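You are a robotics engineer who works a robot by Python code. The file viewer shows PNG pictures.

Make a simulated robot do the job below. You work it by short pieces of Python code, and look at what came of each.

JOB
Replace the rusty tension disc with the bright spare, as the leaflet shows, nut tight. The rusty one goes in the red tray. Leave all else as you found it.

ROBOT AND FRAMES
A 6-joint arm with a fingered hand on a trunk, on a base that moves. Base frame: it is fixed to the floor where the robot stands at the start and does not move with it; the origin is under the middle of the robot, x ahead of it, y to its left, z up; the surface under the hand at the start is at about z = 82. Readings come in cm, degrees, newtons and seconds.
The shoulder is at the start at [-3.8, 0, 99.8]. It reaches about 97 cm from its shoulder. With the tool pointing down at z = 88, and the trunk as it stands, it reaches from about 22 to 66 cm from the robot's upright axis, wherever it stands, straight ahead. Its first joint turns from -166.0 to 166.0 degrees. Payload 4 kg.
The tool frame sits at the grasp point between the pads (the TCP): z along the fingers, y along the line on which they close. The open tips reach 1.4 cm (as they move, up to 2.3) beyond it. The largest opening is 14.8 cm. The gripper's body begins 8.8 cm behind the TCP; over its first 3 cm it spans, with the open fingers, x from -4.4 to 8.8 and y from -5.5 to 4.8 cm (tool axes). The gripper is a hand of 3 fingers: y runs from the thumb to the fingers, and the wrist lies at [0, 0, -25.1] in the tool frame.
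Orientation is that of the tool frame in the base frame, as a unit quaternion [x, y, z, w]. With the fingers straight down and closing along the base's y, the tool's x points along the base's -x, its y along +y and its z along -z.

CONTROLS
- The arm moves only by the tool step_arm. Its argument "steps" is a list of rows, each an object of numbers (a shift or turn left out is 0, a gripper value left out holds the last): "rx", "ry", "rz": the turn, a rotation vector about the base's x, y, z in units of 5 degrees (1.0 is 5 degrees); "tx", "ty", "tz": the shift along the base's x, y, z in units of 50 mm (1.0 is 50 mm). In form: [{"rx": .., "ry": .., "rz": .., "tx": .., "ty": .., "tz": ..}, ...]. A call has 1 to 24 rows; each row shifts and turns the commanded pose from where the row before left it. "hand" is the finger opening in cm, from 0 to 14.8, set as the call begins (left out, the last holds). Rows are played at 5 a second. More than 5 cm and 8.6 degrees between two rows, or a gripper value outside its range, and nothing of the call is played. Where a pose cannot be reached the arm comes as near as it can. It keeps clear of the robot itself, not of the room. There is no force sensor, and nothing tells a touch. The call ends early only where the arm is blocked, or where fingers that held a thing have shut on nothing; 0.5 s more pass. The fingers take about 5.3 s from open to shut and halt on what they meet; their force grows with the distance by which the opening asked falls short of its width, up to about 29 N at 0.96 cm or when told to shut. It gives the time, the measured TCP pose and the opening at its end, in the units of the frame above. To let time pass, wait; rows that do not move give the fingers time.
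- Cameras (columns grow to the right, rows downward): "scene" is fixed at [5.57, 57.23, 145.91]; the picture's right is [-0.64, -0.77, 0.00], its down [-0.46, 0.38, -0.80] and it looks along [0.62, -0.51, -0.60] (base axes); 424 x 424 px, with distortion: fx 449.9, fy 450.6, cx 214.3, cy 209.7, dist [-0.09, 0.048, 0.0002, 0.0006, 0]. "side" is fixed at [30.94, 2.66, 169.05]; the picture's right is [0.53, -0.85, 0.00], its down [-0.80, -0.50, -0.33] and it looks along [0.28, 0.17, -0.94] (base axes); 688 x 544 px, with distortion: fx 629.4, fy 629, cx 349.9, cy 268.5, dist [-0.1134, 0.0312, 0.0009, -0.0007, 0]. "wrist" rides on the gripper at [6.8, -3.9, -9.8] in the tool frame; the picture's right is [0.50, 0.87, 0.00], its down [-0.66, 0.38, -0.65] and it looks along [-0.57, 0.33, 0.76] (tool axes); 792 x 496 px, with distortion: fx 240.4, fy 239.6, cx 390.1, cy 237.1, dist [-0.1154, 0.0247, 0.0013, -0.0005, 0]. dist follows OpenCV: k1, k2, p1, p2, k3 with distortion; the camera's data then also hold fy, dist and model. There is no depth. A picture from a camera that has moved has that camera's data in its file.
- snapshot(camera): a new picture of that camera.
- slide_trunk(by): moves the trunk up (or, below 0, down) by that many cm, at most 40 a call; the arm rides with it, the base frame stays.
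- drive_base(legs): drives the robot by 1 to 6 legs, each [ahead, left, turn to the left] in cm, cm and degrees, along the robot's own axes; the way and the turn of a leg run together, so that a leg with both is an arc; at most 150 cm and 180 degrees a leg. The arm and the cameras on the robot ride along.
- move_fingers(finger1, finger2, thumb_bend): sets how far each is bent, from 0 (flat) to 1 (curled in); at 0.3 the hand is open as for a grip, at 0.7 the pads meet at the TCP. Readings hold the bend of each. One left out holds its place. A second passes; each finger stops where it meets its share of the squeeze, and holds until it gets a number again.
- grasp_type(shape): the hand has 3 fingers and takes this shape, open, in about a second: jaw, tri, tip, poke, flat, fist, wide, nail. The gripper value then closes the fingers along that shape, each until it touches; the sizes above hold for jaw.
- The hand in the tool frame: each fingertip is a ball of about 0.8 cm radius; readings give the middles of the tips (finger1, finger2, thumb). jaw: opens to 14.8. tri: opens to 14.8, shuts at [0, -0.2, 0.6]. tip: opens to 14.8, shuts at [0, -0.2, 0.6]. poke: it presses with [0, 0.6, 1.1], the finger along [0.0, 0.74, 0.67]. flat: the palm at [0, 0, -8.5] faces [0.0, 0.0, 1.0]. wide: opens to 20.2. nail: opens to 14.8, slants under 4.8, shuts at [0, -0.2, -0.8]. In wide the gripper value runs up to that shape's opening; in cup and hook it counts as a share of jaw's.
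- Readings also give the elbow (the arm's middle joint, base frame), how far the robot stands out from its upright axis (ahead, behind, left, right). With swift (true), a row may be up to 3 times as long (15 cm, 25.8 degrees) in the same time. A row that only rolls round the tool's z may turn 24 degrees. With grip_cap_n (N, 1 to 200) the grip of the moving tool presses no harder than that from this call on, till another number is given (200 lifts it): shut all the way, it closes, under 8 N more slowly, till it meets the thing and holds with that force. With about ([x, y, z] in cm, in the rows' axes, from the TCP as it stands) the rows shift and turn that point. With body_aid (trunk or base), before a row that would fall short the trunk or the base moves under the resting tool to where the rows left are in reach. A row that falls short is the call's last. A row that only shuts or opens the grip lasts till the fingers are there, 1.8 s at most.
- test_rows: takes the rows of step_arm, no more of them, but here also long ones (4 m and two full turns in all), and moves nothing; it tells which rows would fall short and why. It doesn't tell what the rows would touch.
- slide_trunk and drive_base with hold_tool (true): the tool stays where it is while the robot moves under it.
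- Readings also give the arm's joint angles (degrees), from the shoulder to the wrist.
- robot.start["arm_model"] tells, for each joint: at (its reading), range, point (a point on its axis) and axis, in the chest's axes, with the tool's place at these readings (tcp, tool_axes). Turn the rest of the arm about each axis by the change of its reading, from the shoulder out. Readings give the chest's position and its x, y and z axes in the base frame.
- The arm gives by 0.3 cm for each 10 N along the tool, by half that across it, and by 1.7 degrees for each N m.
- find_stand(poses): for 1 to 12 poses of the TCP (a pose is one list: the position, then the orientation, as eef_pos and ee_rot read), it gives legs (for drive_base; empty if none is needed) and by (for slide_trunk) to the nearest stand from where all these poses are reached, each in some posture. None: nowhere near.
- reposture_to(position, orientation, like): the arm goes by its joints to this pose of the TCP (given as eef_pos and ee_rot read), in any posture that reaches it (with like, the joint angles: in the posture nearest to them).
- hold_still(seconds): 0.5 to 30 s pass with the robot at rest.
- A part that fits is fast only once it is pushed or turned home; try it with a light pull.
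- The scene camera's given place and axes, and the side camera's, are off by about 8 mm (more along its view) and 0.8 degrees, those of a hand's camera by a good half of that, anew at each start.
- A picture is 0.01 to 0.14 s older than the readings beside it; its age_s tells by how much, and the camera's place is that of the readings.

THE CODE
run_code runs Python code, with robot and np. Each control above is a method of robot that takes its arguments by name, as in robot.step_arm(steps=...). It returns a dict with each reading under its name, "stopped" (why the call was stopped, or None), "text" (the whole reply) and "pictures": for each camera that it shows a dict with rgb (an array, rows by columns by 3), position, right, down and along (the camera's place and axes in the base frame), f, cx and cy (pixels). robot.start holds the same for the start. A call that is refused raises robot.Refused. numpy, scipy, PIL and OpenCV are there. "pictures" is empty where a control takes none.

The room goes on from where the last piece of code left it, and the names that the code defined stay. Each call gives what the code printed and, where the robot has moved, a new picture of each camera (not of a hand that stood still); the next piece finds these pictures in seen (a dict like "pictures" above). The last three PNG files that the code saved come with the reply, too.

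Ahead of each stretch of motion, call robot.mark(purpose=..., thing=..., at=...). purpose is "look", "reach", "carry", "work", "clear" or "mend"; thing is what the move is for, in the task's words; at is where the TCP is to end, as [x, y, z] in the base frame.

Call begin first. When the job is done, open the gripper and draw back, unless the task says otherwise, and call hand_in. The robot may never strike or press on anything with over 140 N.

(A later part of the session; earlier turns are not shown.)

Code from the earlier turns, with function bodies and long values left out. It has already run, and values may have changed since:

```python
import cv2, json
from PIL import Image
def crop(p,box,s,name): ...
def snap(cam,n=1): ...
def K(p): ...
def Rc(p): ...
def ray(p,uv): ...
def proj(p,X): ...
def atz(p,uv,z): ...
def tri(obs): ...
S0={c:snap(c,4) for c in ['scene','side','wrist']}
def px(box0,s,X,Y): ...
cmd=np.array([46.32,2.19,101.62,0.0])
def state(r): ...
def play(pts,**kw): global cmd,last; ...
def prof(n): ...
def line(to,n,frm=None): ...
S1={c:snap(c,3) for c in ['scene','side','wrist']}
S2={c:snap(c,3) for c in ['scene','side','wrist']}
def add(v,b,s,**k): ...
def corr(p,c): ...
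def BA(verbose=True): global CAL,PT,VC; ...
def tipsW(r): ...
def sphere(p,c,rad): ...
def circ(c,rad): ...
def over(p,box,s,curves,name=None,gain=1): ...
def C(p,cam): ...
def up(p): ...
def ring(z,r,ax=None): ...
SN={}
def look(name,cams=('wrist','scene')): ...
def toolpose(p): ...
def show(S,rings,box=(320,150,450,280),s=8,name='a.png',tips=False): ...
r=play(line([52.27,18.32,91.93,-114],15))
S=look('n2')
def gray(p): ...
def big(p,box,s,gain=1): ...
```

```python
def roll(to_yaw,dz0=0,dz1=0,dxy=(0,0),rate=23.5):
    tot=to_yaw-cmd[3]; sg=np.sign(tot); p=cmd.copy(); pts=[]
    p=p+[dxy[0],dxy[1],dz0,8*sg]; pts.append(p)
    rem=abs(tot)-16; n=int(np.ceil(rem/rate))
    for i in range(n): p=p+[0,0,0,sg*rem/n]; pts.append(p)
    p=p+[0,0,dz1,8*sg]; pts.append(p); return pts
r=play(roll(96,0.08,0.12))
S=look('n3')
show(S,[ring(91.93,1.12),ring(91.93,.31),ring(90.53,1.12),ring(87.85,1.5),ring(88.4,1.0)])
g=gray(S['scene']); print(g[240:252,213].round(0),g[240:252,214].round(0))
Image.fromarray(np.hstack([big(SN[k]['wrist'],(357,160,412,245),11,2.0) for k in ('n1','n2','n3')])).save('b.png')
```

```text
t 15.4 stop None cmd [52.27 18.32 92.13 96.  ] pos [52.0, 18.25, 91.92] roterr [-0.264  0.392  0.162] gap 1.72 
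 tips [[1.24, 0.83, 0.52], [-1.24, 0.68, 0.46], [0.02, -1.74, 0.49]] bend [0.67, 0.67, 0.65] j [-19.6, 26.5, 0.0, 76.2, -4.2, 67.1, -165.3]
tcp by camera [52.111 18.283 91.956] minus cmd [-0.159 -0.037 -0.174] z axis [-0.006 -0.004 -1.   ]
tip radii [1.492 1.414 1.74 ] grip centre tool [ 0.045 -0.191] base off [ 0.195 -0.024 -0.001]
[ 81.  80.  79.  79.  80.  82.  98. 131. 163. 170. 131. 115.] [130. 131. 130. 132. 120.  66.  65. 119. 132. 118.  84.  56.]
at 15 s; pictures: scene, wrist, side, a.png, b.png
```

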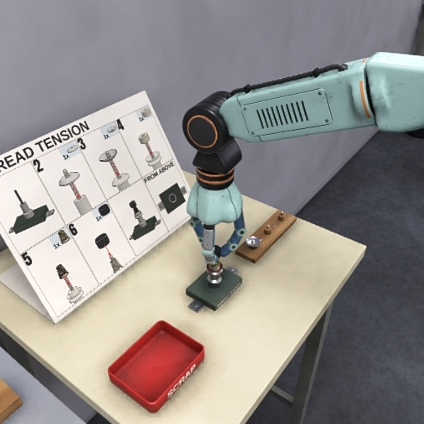

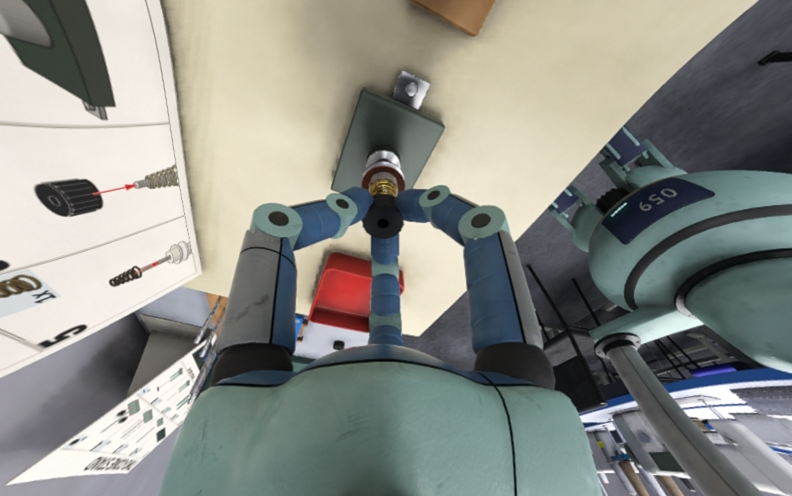

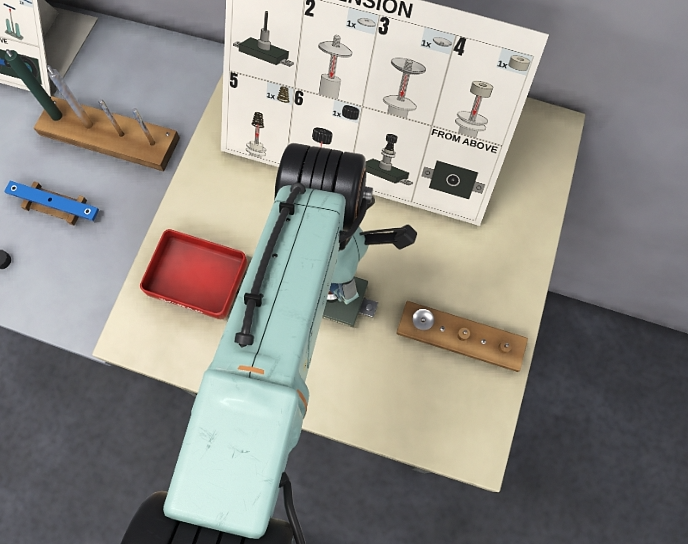

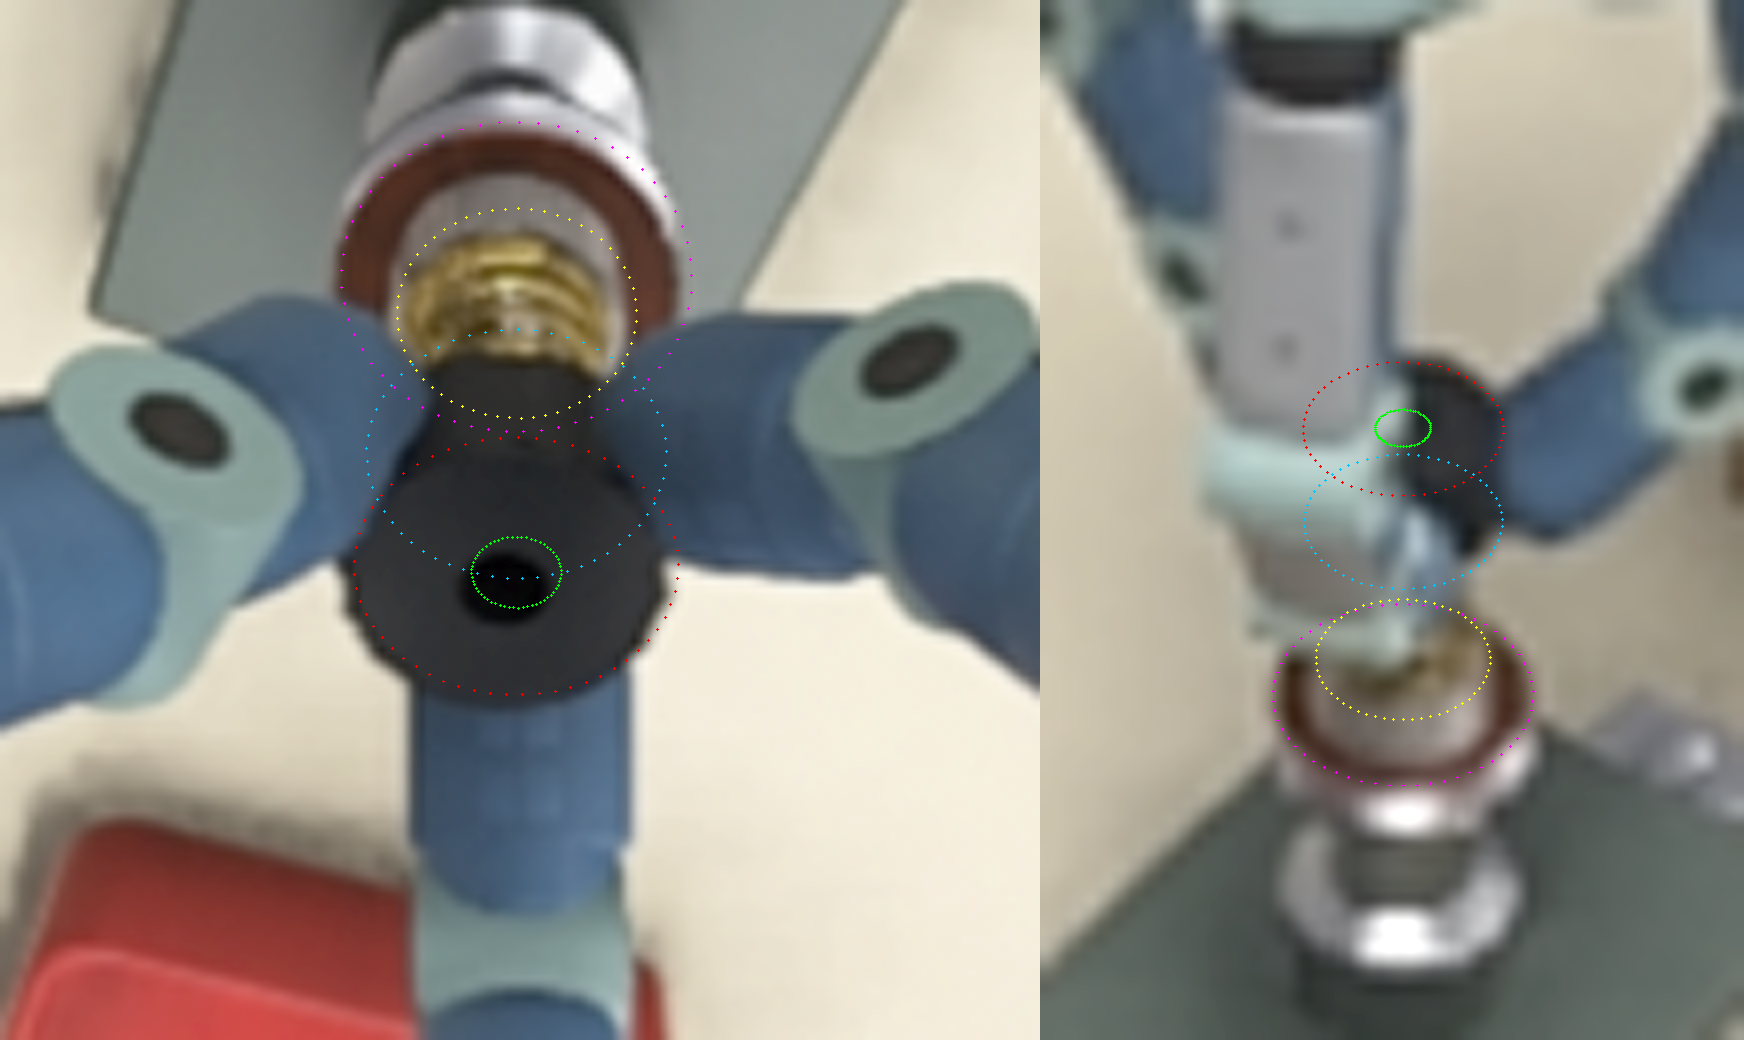

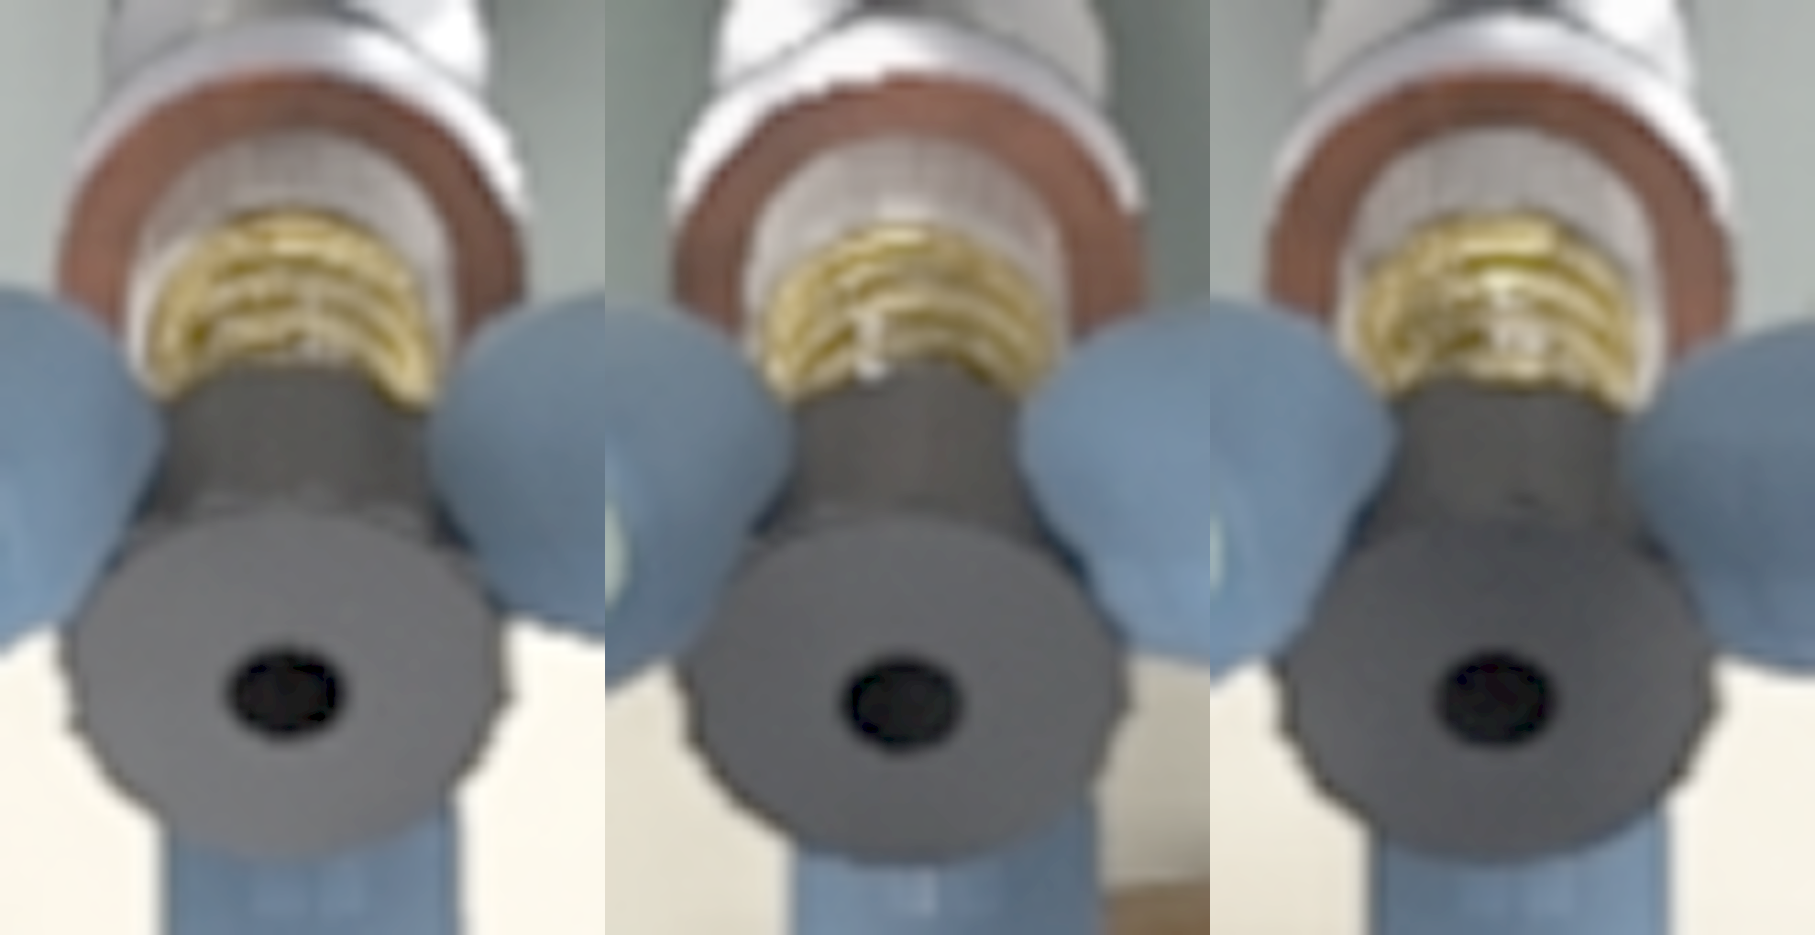

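```python
# rectify the leaflet from the wrist views
siC=C(S0['side'],'side'); scC=C(S0['scene'],'scene')
BR=tri([(siC,(482,223)),(scC,(200,210))])[0]; BL=tri([(siC,(221,151)),(scC,(55,323))])[0]; TR=tri([(siC,(548,35)),(scC,(146,90))])[0]
print(BR,BL,TR)
ex=(BR-BL)/np.linalg.norm(BR-BL); ey=(BR-TR); ey-=ex*(ey@ex); H=np.linalg.norm(ey); ey/=H; W=np.linalg.norm(BR-BL)
def rect(p,x0,x1,y0,y1,s):
    xs,ys=np.meshgrid(np.arange(x0,x1,1/s),np.arange(y0,y1,1/s))
    X=BL-ey*H+xs[...,None]*ex+ys[...,None]*ey
    uv=proj(p,X.reshape(-1,3)).reshape(xs.shape+(2,)).astype(np.float32)
    return cv2.remap(p['rgb'],uv[...,0],uv[...,1],cv2.INTER_CUBIC)
Image.fromarray(rect(SN['n3']['wr'],0,W*.55,H*.5,H,60)).save('a.png')
Image.fromarray(rect(C(S2['wrist'],'wrist'),0,W*.55,H*.5,H,60)).save('b.png')
Image.fromarray(rect(SN['n2']['wr'],W*.25,W*.8,H*.5,H,60)).save('c.png')
```

```text
[73.632  4.916 82.167] [63.206 45.691 82.244] [ 86.996   8.648 108.654]
at 15 s; pictures: a.png, b.png, c.png
```

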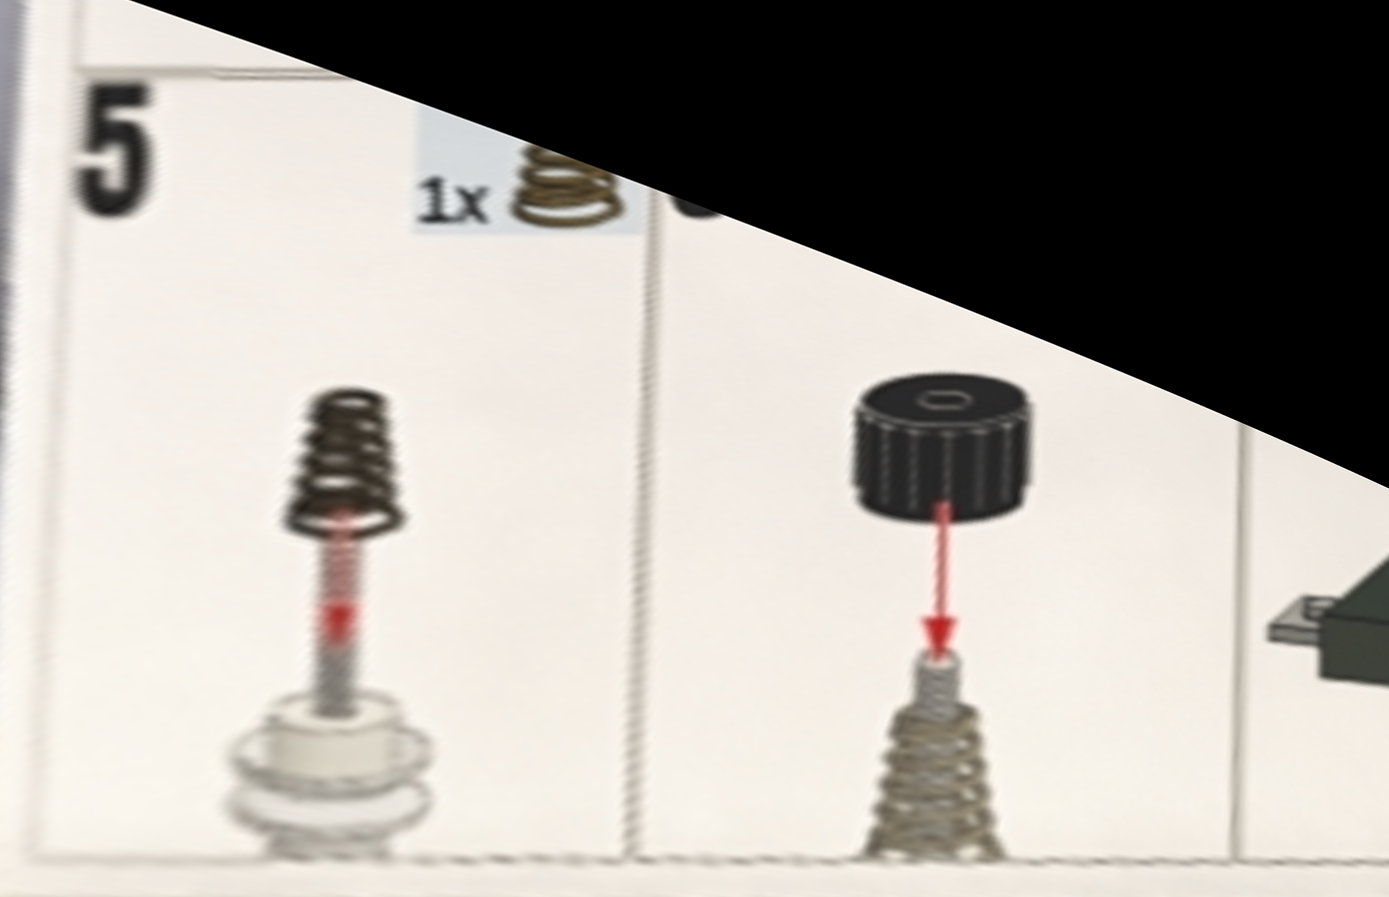

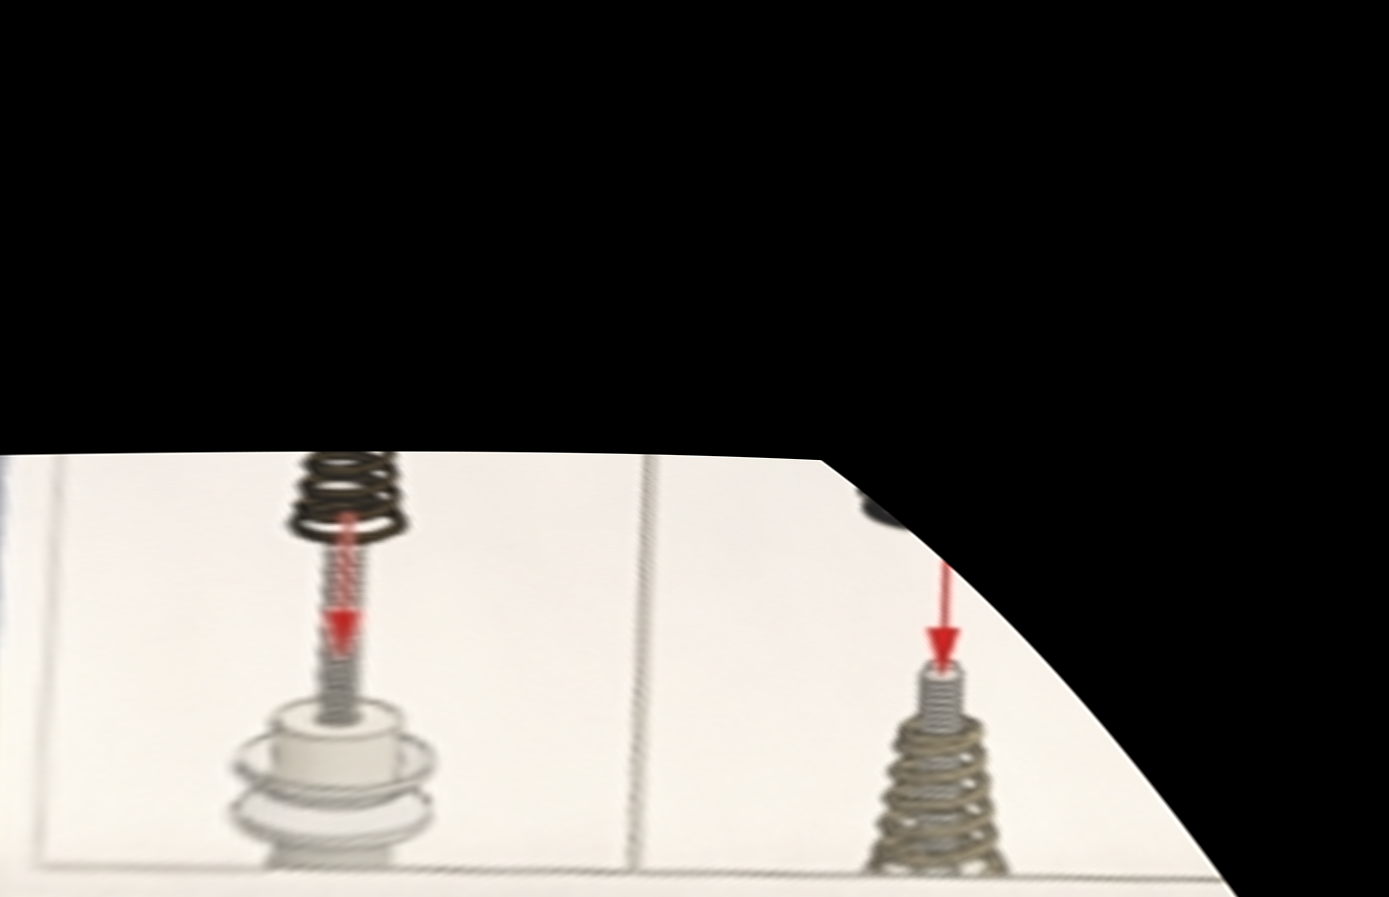

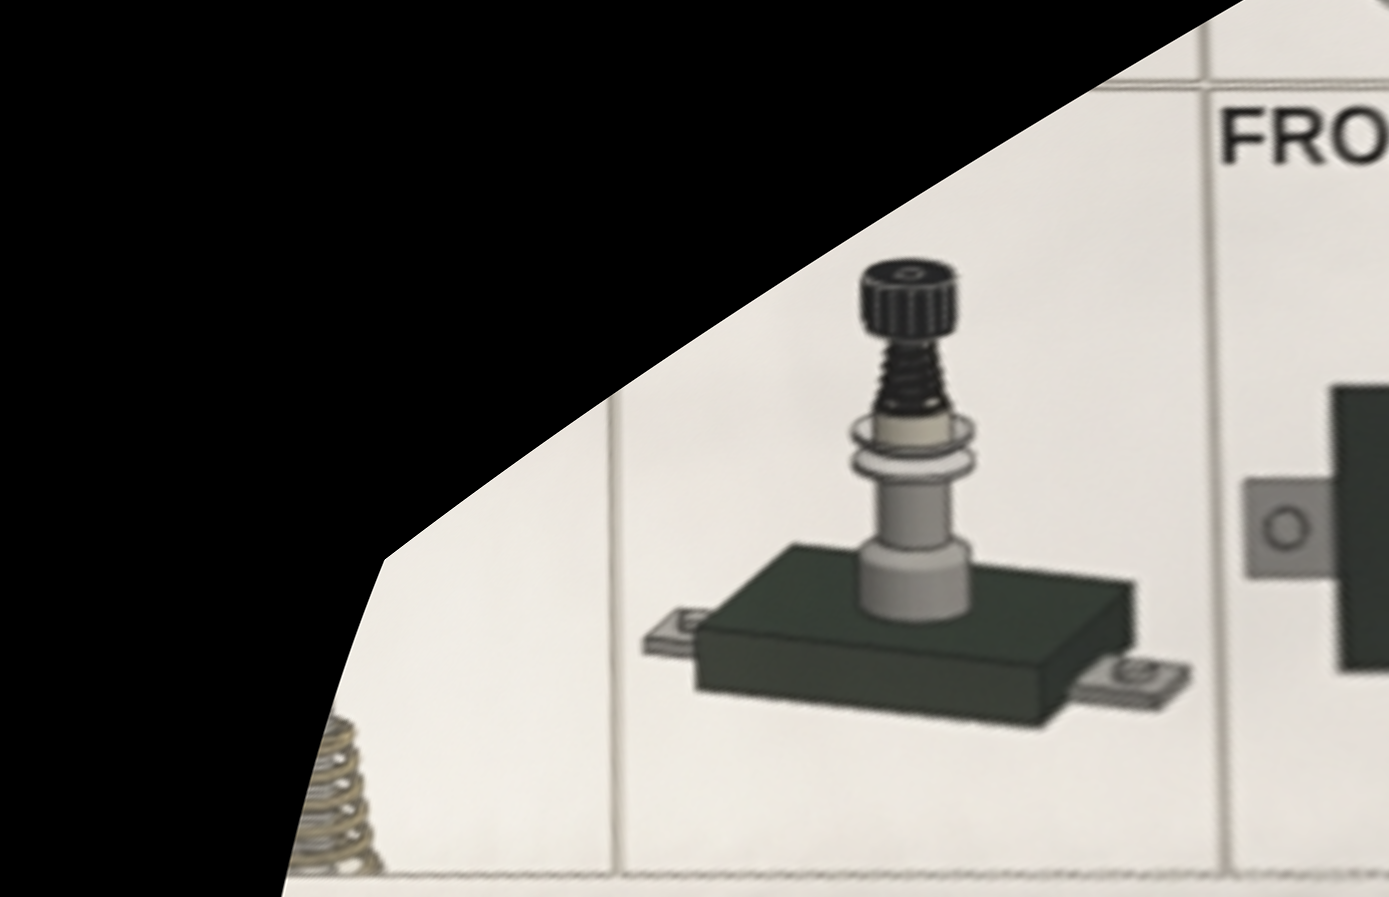

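```python
def nutrise(p):
    g=gray(p); print('scene cols',g[240:252,213].round(0),g[240:252,214].round(0))
def holepos(p,box=(374,212,396,236)):
    x0,y0,x1,y1=box; g=gray(p)[y0:y1,x0:x1]; w=np.clip(np.median(g)*.6-g,0,None)
    ys,xs=np.mgrid[y0:y1,x0:x1]; return np.array([(w*xs).sum()/w.sum(),(w*ys).sum()/w.sum()])
def rustedge(p):
    im=p['rgb'].astype(float)[145:180,381:387].mean(1); g=im[:,2]
    red=(im[:,0]-im[:,2])/(im[:,0]+im[:,2]); i=int(np.argmax(red>.2)); seg=g[i-4:i+3]; d=-np.diff(seg); d=np.clip(d,0,None)**2
    return 145+i-4+.5+(d*np.arange(len(d))).sum()/d.sum()
for k in ('n0','n1','n2','n3'): print(k,holepos(SN[k]['wrist']),rustedge(SN[k]['wrist']))
r=play([cmd.copy()]+roll(-234,-0.15,0),hand=3.0)
S=look('n4'); nutrise(S['scene']); print(holepos(S['wrist']),rustedge(S['wrist']))
RG=[ring(91.93,1.12),ring(91.93,.31),ring(90.53,1.12),ring(87.85,1.5),ring(88.4,1.0)]
show(S,RG,name='b.png')
r=play([cmd.copy()],hand=0,grip_cap_n=15)
S=look('n4b'); print(holepos(S['wrist']),rustedge(S['wrist']))
r=play(roll(96,0.1,0.35))
S=look('n5'); print(holepos(S['wrist']),rustedge(S['wrist']))
show(S,RG)
```

```text
n0 [382.809 223.13 ] 166.5154955917713
n1 [382.653 222.524] 165.78836355733708
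n2 [383.28  223.569] 165.93989912319287
n3 [382.669 223.028] 165.27207498053096
t 19.8 stop None cmd [  52.27   18.32   91.98 -234.  ] pos [52.21, 18.3, 91.92] roterr [ 0.052  0.102 -0.001] gap 3.12 
 tips [[1.99, 1.16, 0.52], [-1.99, 1.1, 0.6], [-0.05, -2.31, 0.6]] bend [0.62, 0.62, 0.61] j [-19.4, 26.4, 0.0, 76.3, -3.9, 66.6, 164.6]
scene cols [166. 161. 160. 161. 152.  66.  31.  33.  15.  14.  32.  37.] [163. 161. 159. 160. 144.  61.  31.  34.   4.   3.  28.  39.]
[384.921 224.386] 166.9572110713769
tcp by camera [52.179 18.119 91.919] minus cmd [-0.091 -0.201 -0.061] z axis [-0.001  0.001 -1.   ]
tip radii [2.303 2.274 2.311] grip centre tool [ 0.017 -0.015] base off [ 0.022 -0.005 -0.   ]
t 20.9 stop None cmd [  52.27   18.32   91.98 -234.  ] pos [52.19, 18.32, 91.88] roterr [0.052 0.102 0.101] gap 1.79 
 tips [[1.45, 0.81, 0.59], [-1.4, 0.78, 0.61], [0.02, -1.62, 0.64]] bend [0.66, 0.66, 0.65] j [-19.4, 26.4, 0.0, 76.3, -3.9, 66.6, 164.6]
[385.009 224.59 ] 166.98472541804955
t 24.5 stop None cmd [52.27 18.32 92.43 96.  ] pos [52.23, 18.24, 92.15] roterr [0.153 0.17  0.   ] gap 1.77 
 tips [[1.42, 0.75, 0.44], [-1.4, 0.67, 0.62], [0.06, -1.6, 0.51]] bend [0.66, 0.66, 0.65] j [-19.5, 26.2, 0.0, 76.3, -3.9, 66.8, -165.4]
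[385.06  223.145] 164.93904541872385
tcp by camera [52.195 18.186 92.041] minus cmd [-0.075 -0.134 -0.389] z axis [-0.004  0.002 -1.   ]
tip radii [1.606 1.552 1.601] grip centre tool [ 0.031 -0.015] base off [ 0.018 -0.029 -0.   ]
at 24 s; pictures: scene, wrist, side, b.png, a.png
```

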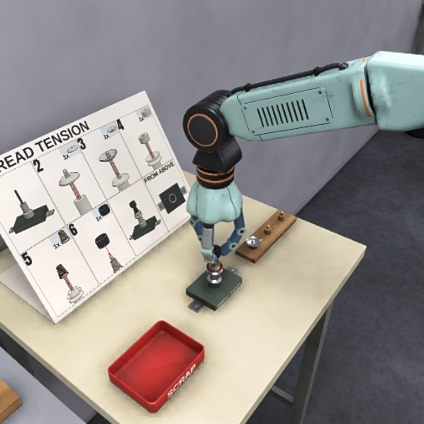

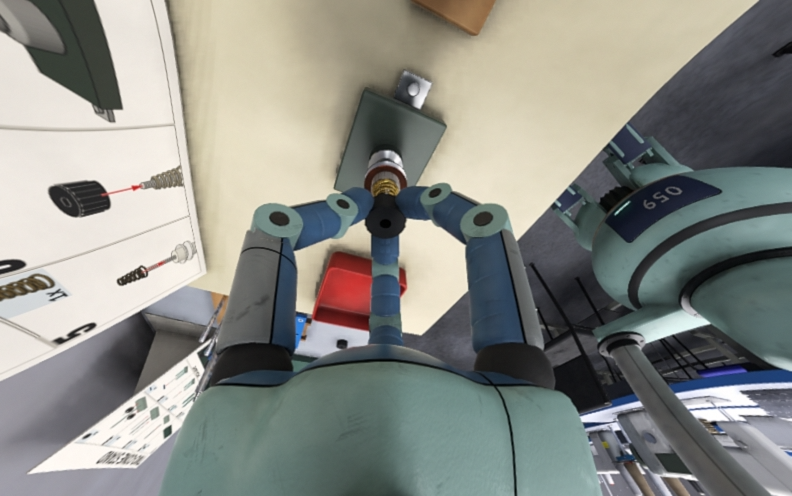

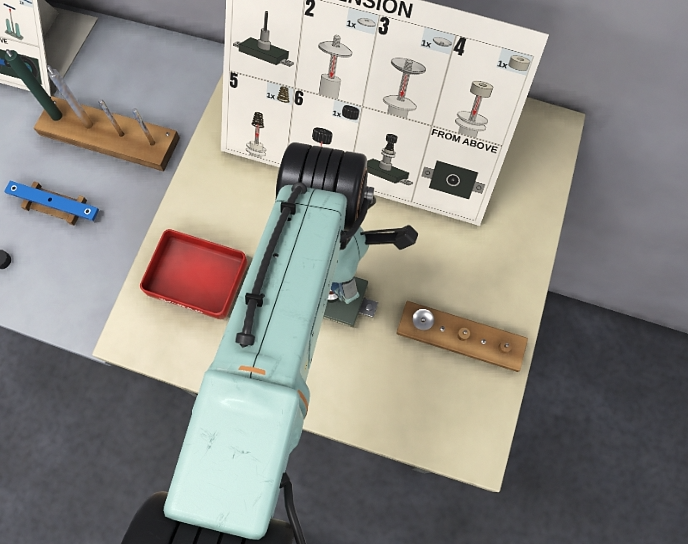

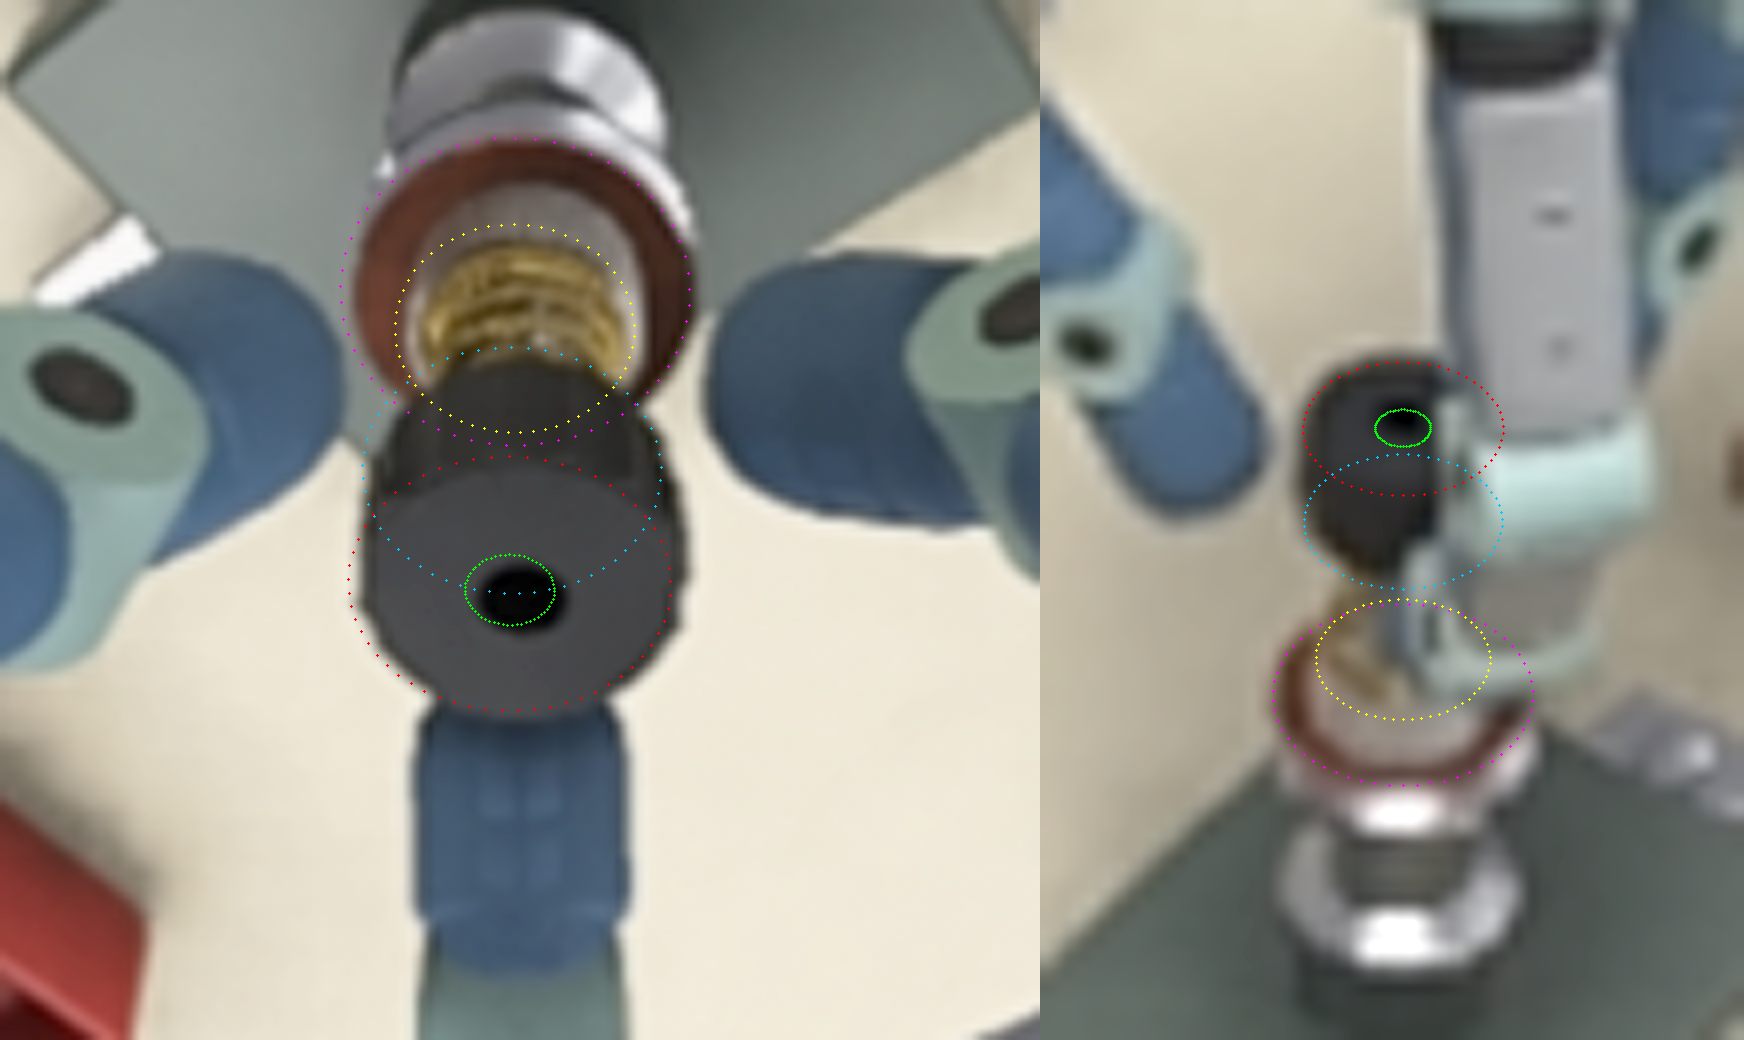

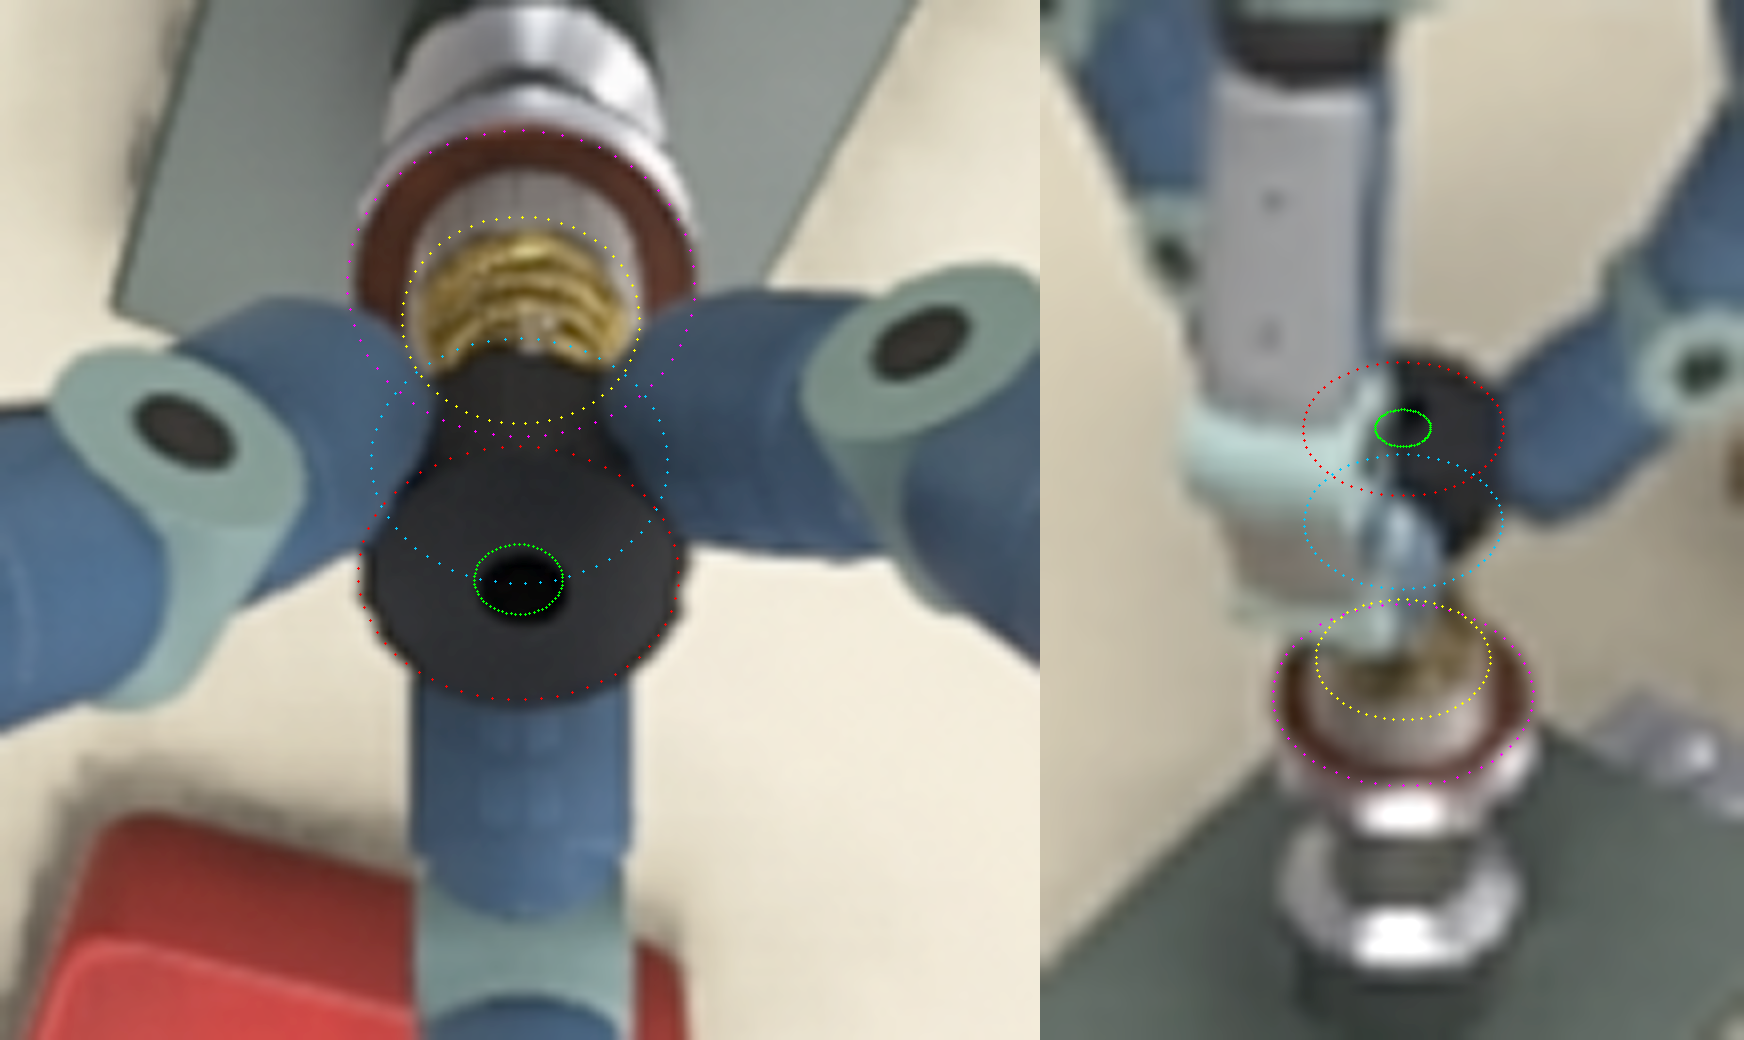

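```python
nstroke=2
def unscrew():
    global nstroke
    z0=91.87+0.095*nstroke
    play([cmd+[0,0,z0+.1-cmd[2],0],cmd+[0,0,z0+.1-cmd[2],0]][:0]+[cmd.copy()]+roll(-234,z0-cmd[2],0),hand=3.0)
    S=look('u%da'%nstroke); nutrise(S['scene']); d0=holepos(S['wrist'])[1]-rustedge(S['wrist'])
    play([cmd.copy()]+roll(96,0.1,0.35),hand=0)
    S=look('u%db'%nstroke); d1=holepos(S['wrist'])[1]-rustedge(S['wrist'])
    nstroke+=1
    lag=cmd[2]-(toolpose(S['wrist'])[0][2]*2+last['eef_pos'][2])/3
    print('stroke',nstroke,'d',d0,d1,'lag',lag,holepos(S['wrist']),rustedge(S['wrist']))
    return S,(d1-d0>1.7 or lag<.2)
S,free=unscrew()
print(free)
show(S,RG)
```

```text
t 29.0 stop None cmd [  52.27   18.32   92.06 -234.  ] pos [52.18, 18.18, 92.14] roterr [ 0.152 -0.206 -0.156] gap 3.02 
 tips [[2.0, 1.17, 0.63], [-2.05, 1.13, 0.59], [0.04, -2.28, 0.55]] bend [0.62, 0.62, 0.62] j [-19.4, 26.2, 0.0, 76.5, -4.0, 66.4, 164.8]
scene cols [165. 163. 163. 165. 120.  45.  33.  31.  12.  22.  37.  37.] [164. 162. 161. 164. 116.  45.  34.  29.   3.  14.  35.  38.]
t 33.6 stop None cmd [52.27 18.32 92.51 96.  ] pos [52.4, 18.21, 92.22] roterr [0.077 0.085 0.   ] gap 1.75 
 tips [[1.36, 0.83, 0.61], [-1.33, 0.76, 0.66], [0.01, -1.57, 0.44]] bend [0.66, 0.66, 0.65] j [-19.5, 26.2, 0.0, 76.2, -4.0, 66.8, -165.3]
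stroke 3 d 58.188586278655436 58.865118068232505 lag 0.3334254814850084 [385.321 224.706] 165.84101390715472
False
tcp by camera [52.244 18.213 92.155] minus cmd [-0.026 -0.107 -0.355] z axis [ 0.     0.001 -1.   ]
tip radii [1.593 1.532 1.57 ] grip centre tool [ 0.035 -0.005] base off [ 0.009 -0.035 -0.   ]
at 34 s; pictures: scene, wrist, side, a.png
```

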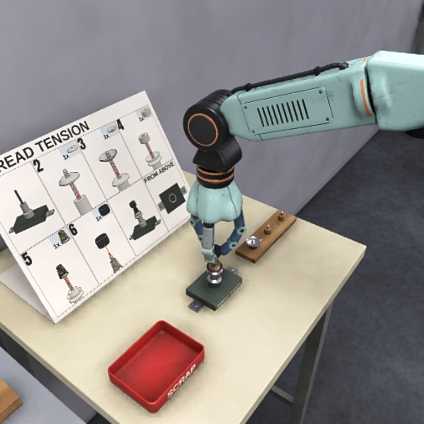

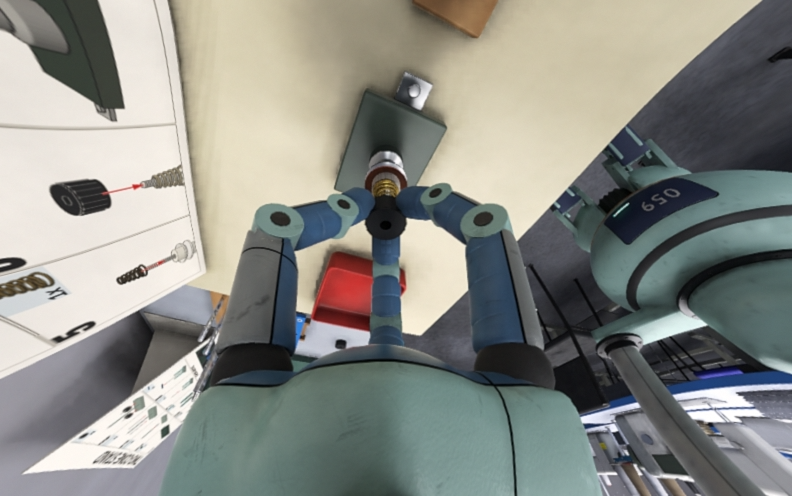

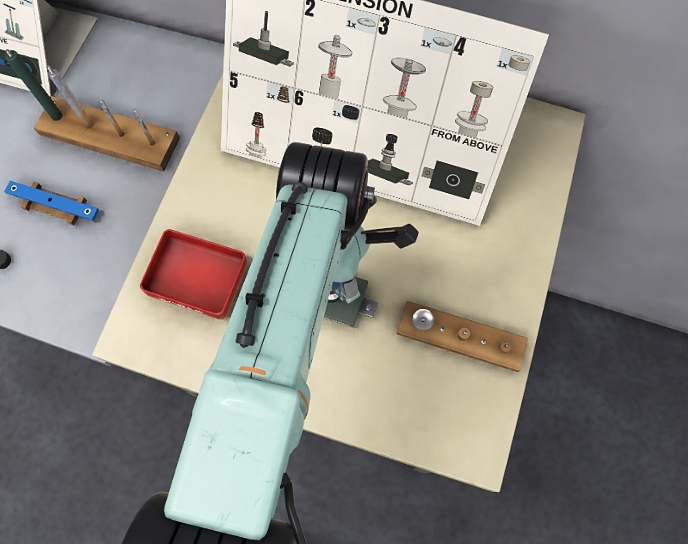

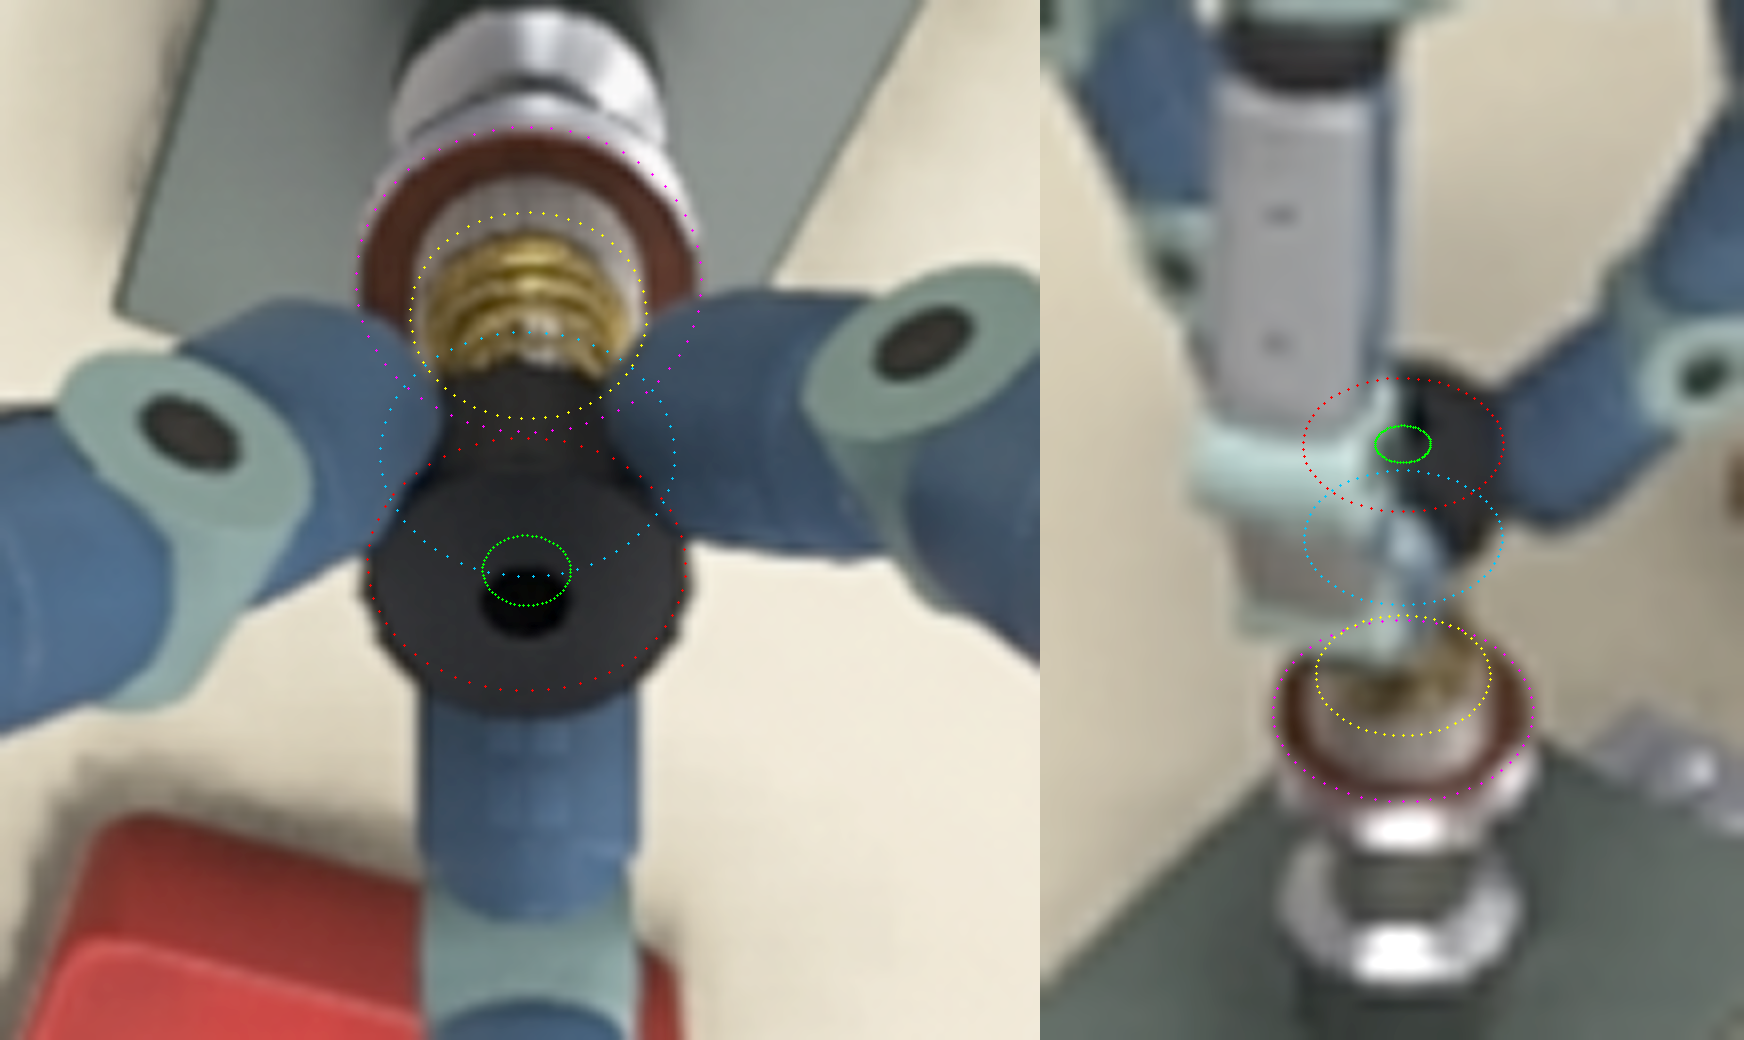

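```python
for i in range(2):
    S,free=unscrew()
    if free or last['stopped']: break
print(free)
show(S,RG)
```

```text
t 38.0 stop None cmd [  52.27    18.32    92.155 -234.   ] pos [52.23, 18.4, 92.05] roterr [ 0.002  0.256 -0.156] gap 3.04 
 tips [[1.98, 1.2, 0.65], [-1.99, 1.13, 0.59], [-0.01, -2.34, 0.66]] bend [0.62, 0.62, 0.62] j [-19.6, 26.6, 0.0, 75.7, -4.0, 67.2, 164.9]
scene cols [167. 163. 165. 162.  89.  33.  36.  24.   9.  26.  37.  36.] [169. 166. 168. 163.  90.  33.  34.  10.   0.  16.  34.  34.]
t 42.7 stop None cmd [52.27  18.32  92.605 96.   ] pos [52.09, 18.27, 92.33] roterr [0.153 0.17  0.162] gap 1.57 
 tips [[1.52, 0.72, 0.63], [-1.36, 0.69, 0.59], [0.0, -1.61, 0.59]] bend [0.65, 0.66, 0.65] j [-19.5, 26.3, 0.0, 76.0, -4.0, 67.2, -165.4]
stroke 4 d 58.6878243461739 59.32880691931234 lag 0.41219366013453396 [385.065 222.444] 163.11554998437092
t 47.2 stop None cmd [  52.27   18.32   92.25 -234.  ] pos [52.1, 18.27, 92.34] roterr [-0.05   0.154 -0.258] gap 2.95 
 tips [[1.98, 1.16, 0.62], [-1.98, 1.18, 0.6], [0.0, -2.31, 0.54]] bend [0.62, 0.62, 0.62] j [-19.6, 26.3, 0.0, 76.0, -4.1, 67.1, 165.0]
scene cols [166. 164. 167. 146.  64.  31.  35.  15.  18.  34.  37.  36.] [166. 165. 168. 138.  54.  31.  31.   3.   7.  29.  36.  36.]
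t 51.6 stop None cmd [52.27 18.32 92.7  96.  ] pos [52.16, 18.3, 92.89] roterr [0.162 0.008 0.162] gap 1.78 
 tips [[1.5, 0.88, 0.48], [-1.34, 0.75, 0.47], [-0.01, -1.54, 0.42]] bend [0.66, 0.67, 0.65] j [-19.6, 26.0, 0.0, 75.7, -4.0, 67.5, -165.2]
stroke 5 d 58.89160095244418 62.57051315547642 lag -0.030278200426138824 [386.831 222.983] 160.41217763917345
True
tcp by camera [52.208 18.298 92.65 ] minus cmd [-0.062 -0.022 -0.05 ] z axis [ 0.002  0.001 -1.   ]
tip radii [1.739 1.536 1.54 ] grip centre tool [0.117 0.065] base off [-0.052 -0.124 -0.   ]
at 52 s; pictures: scene, wrist, side, a.png
```

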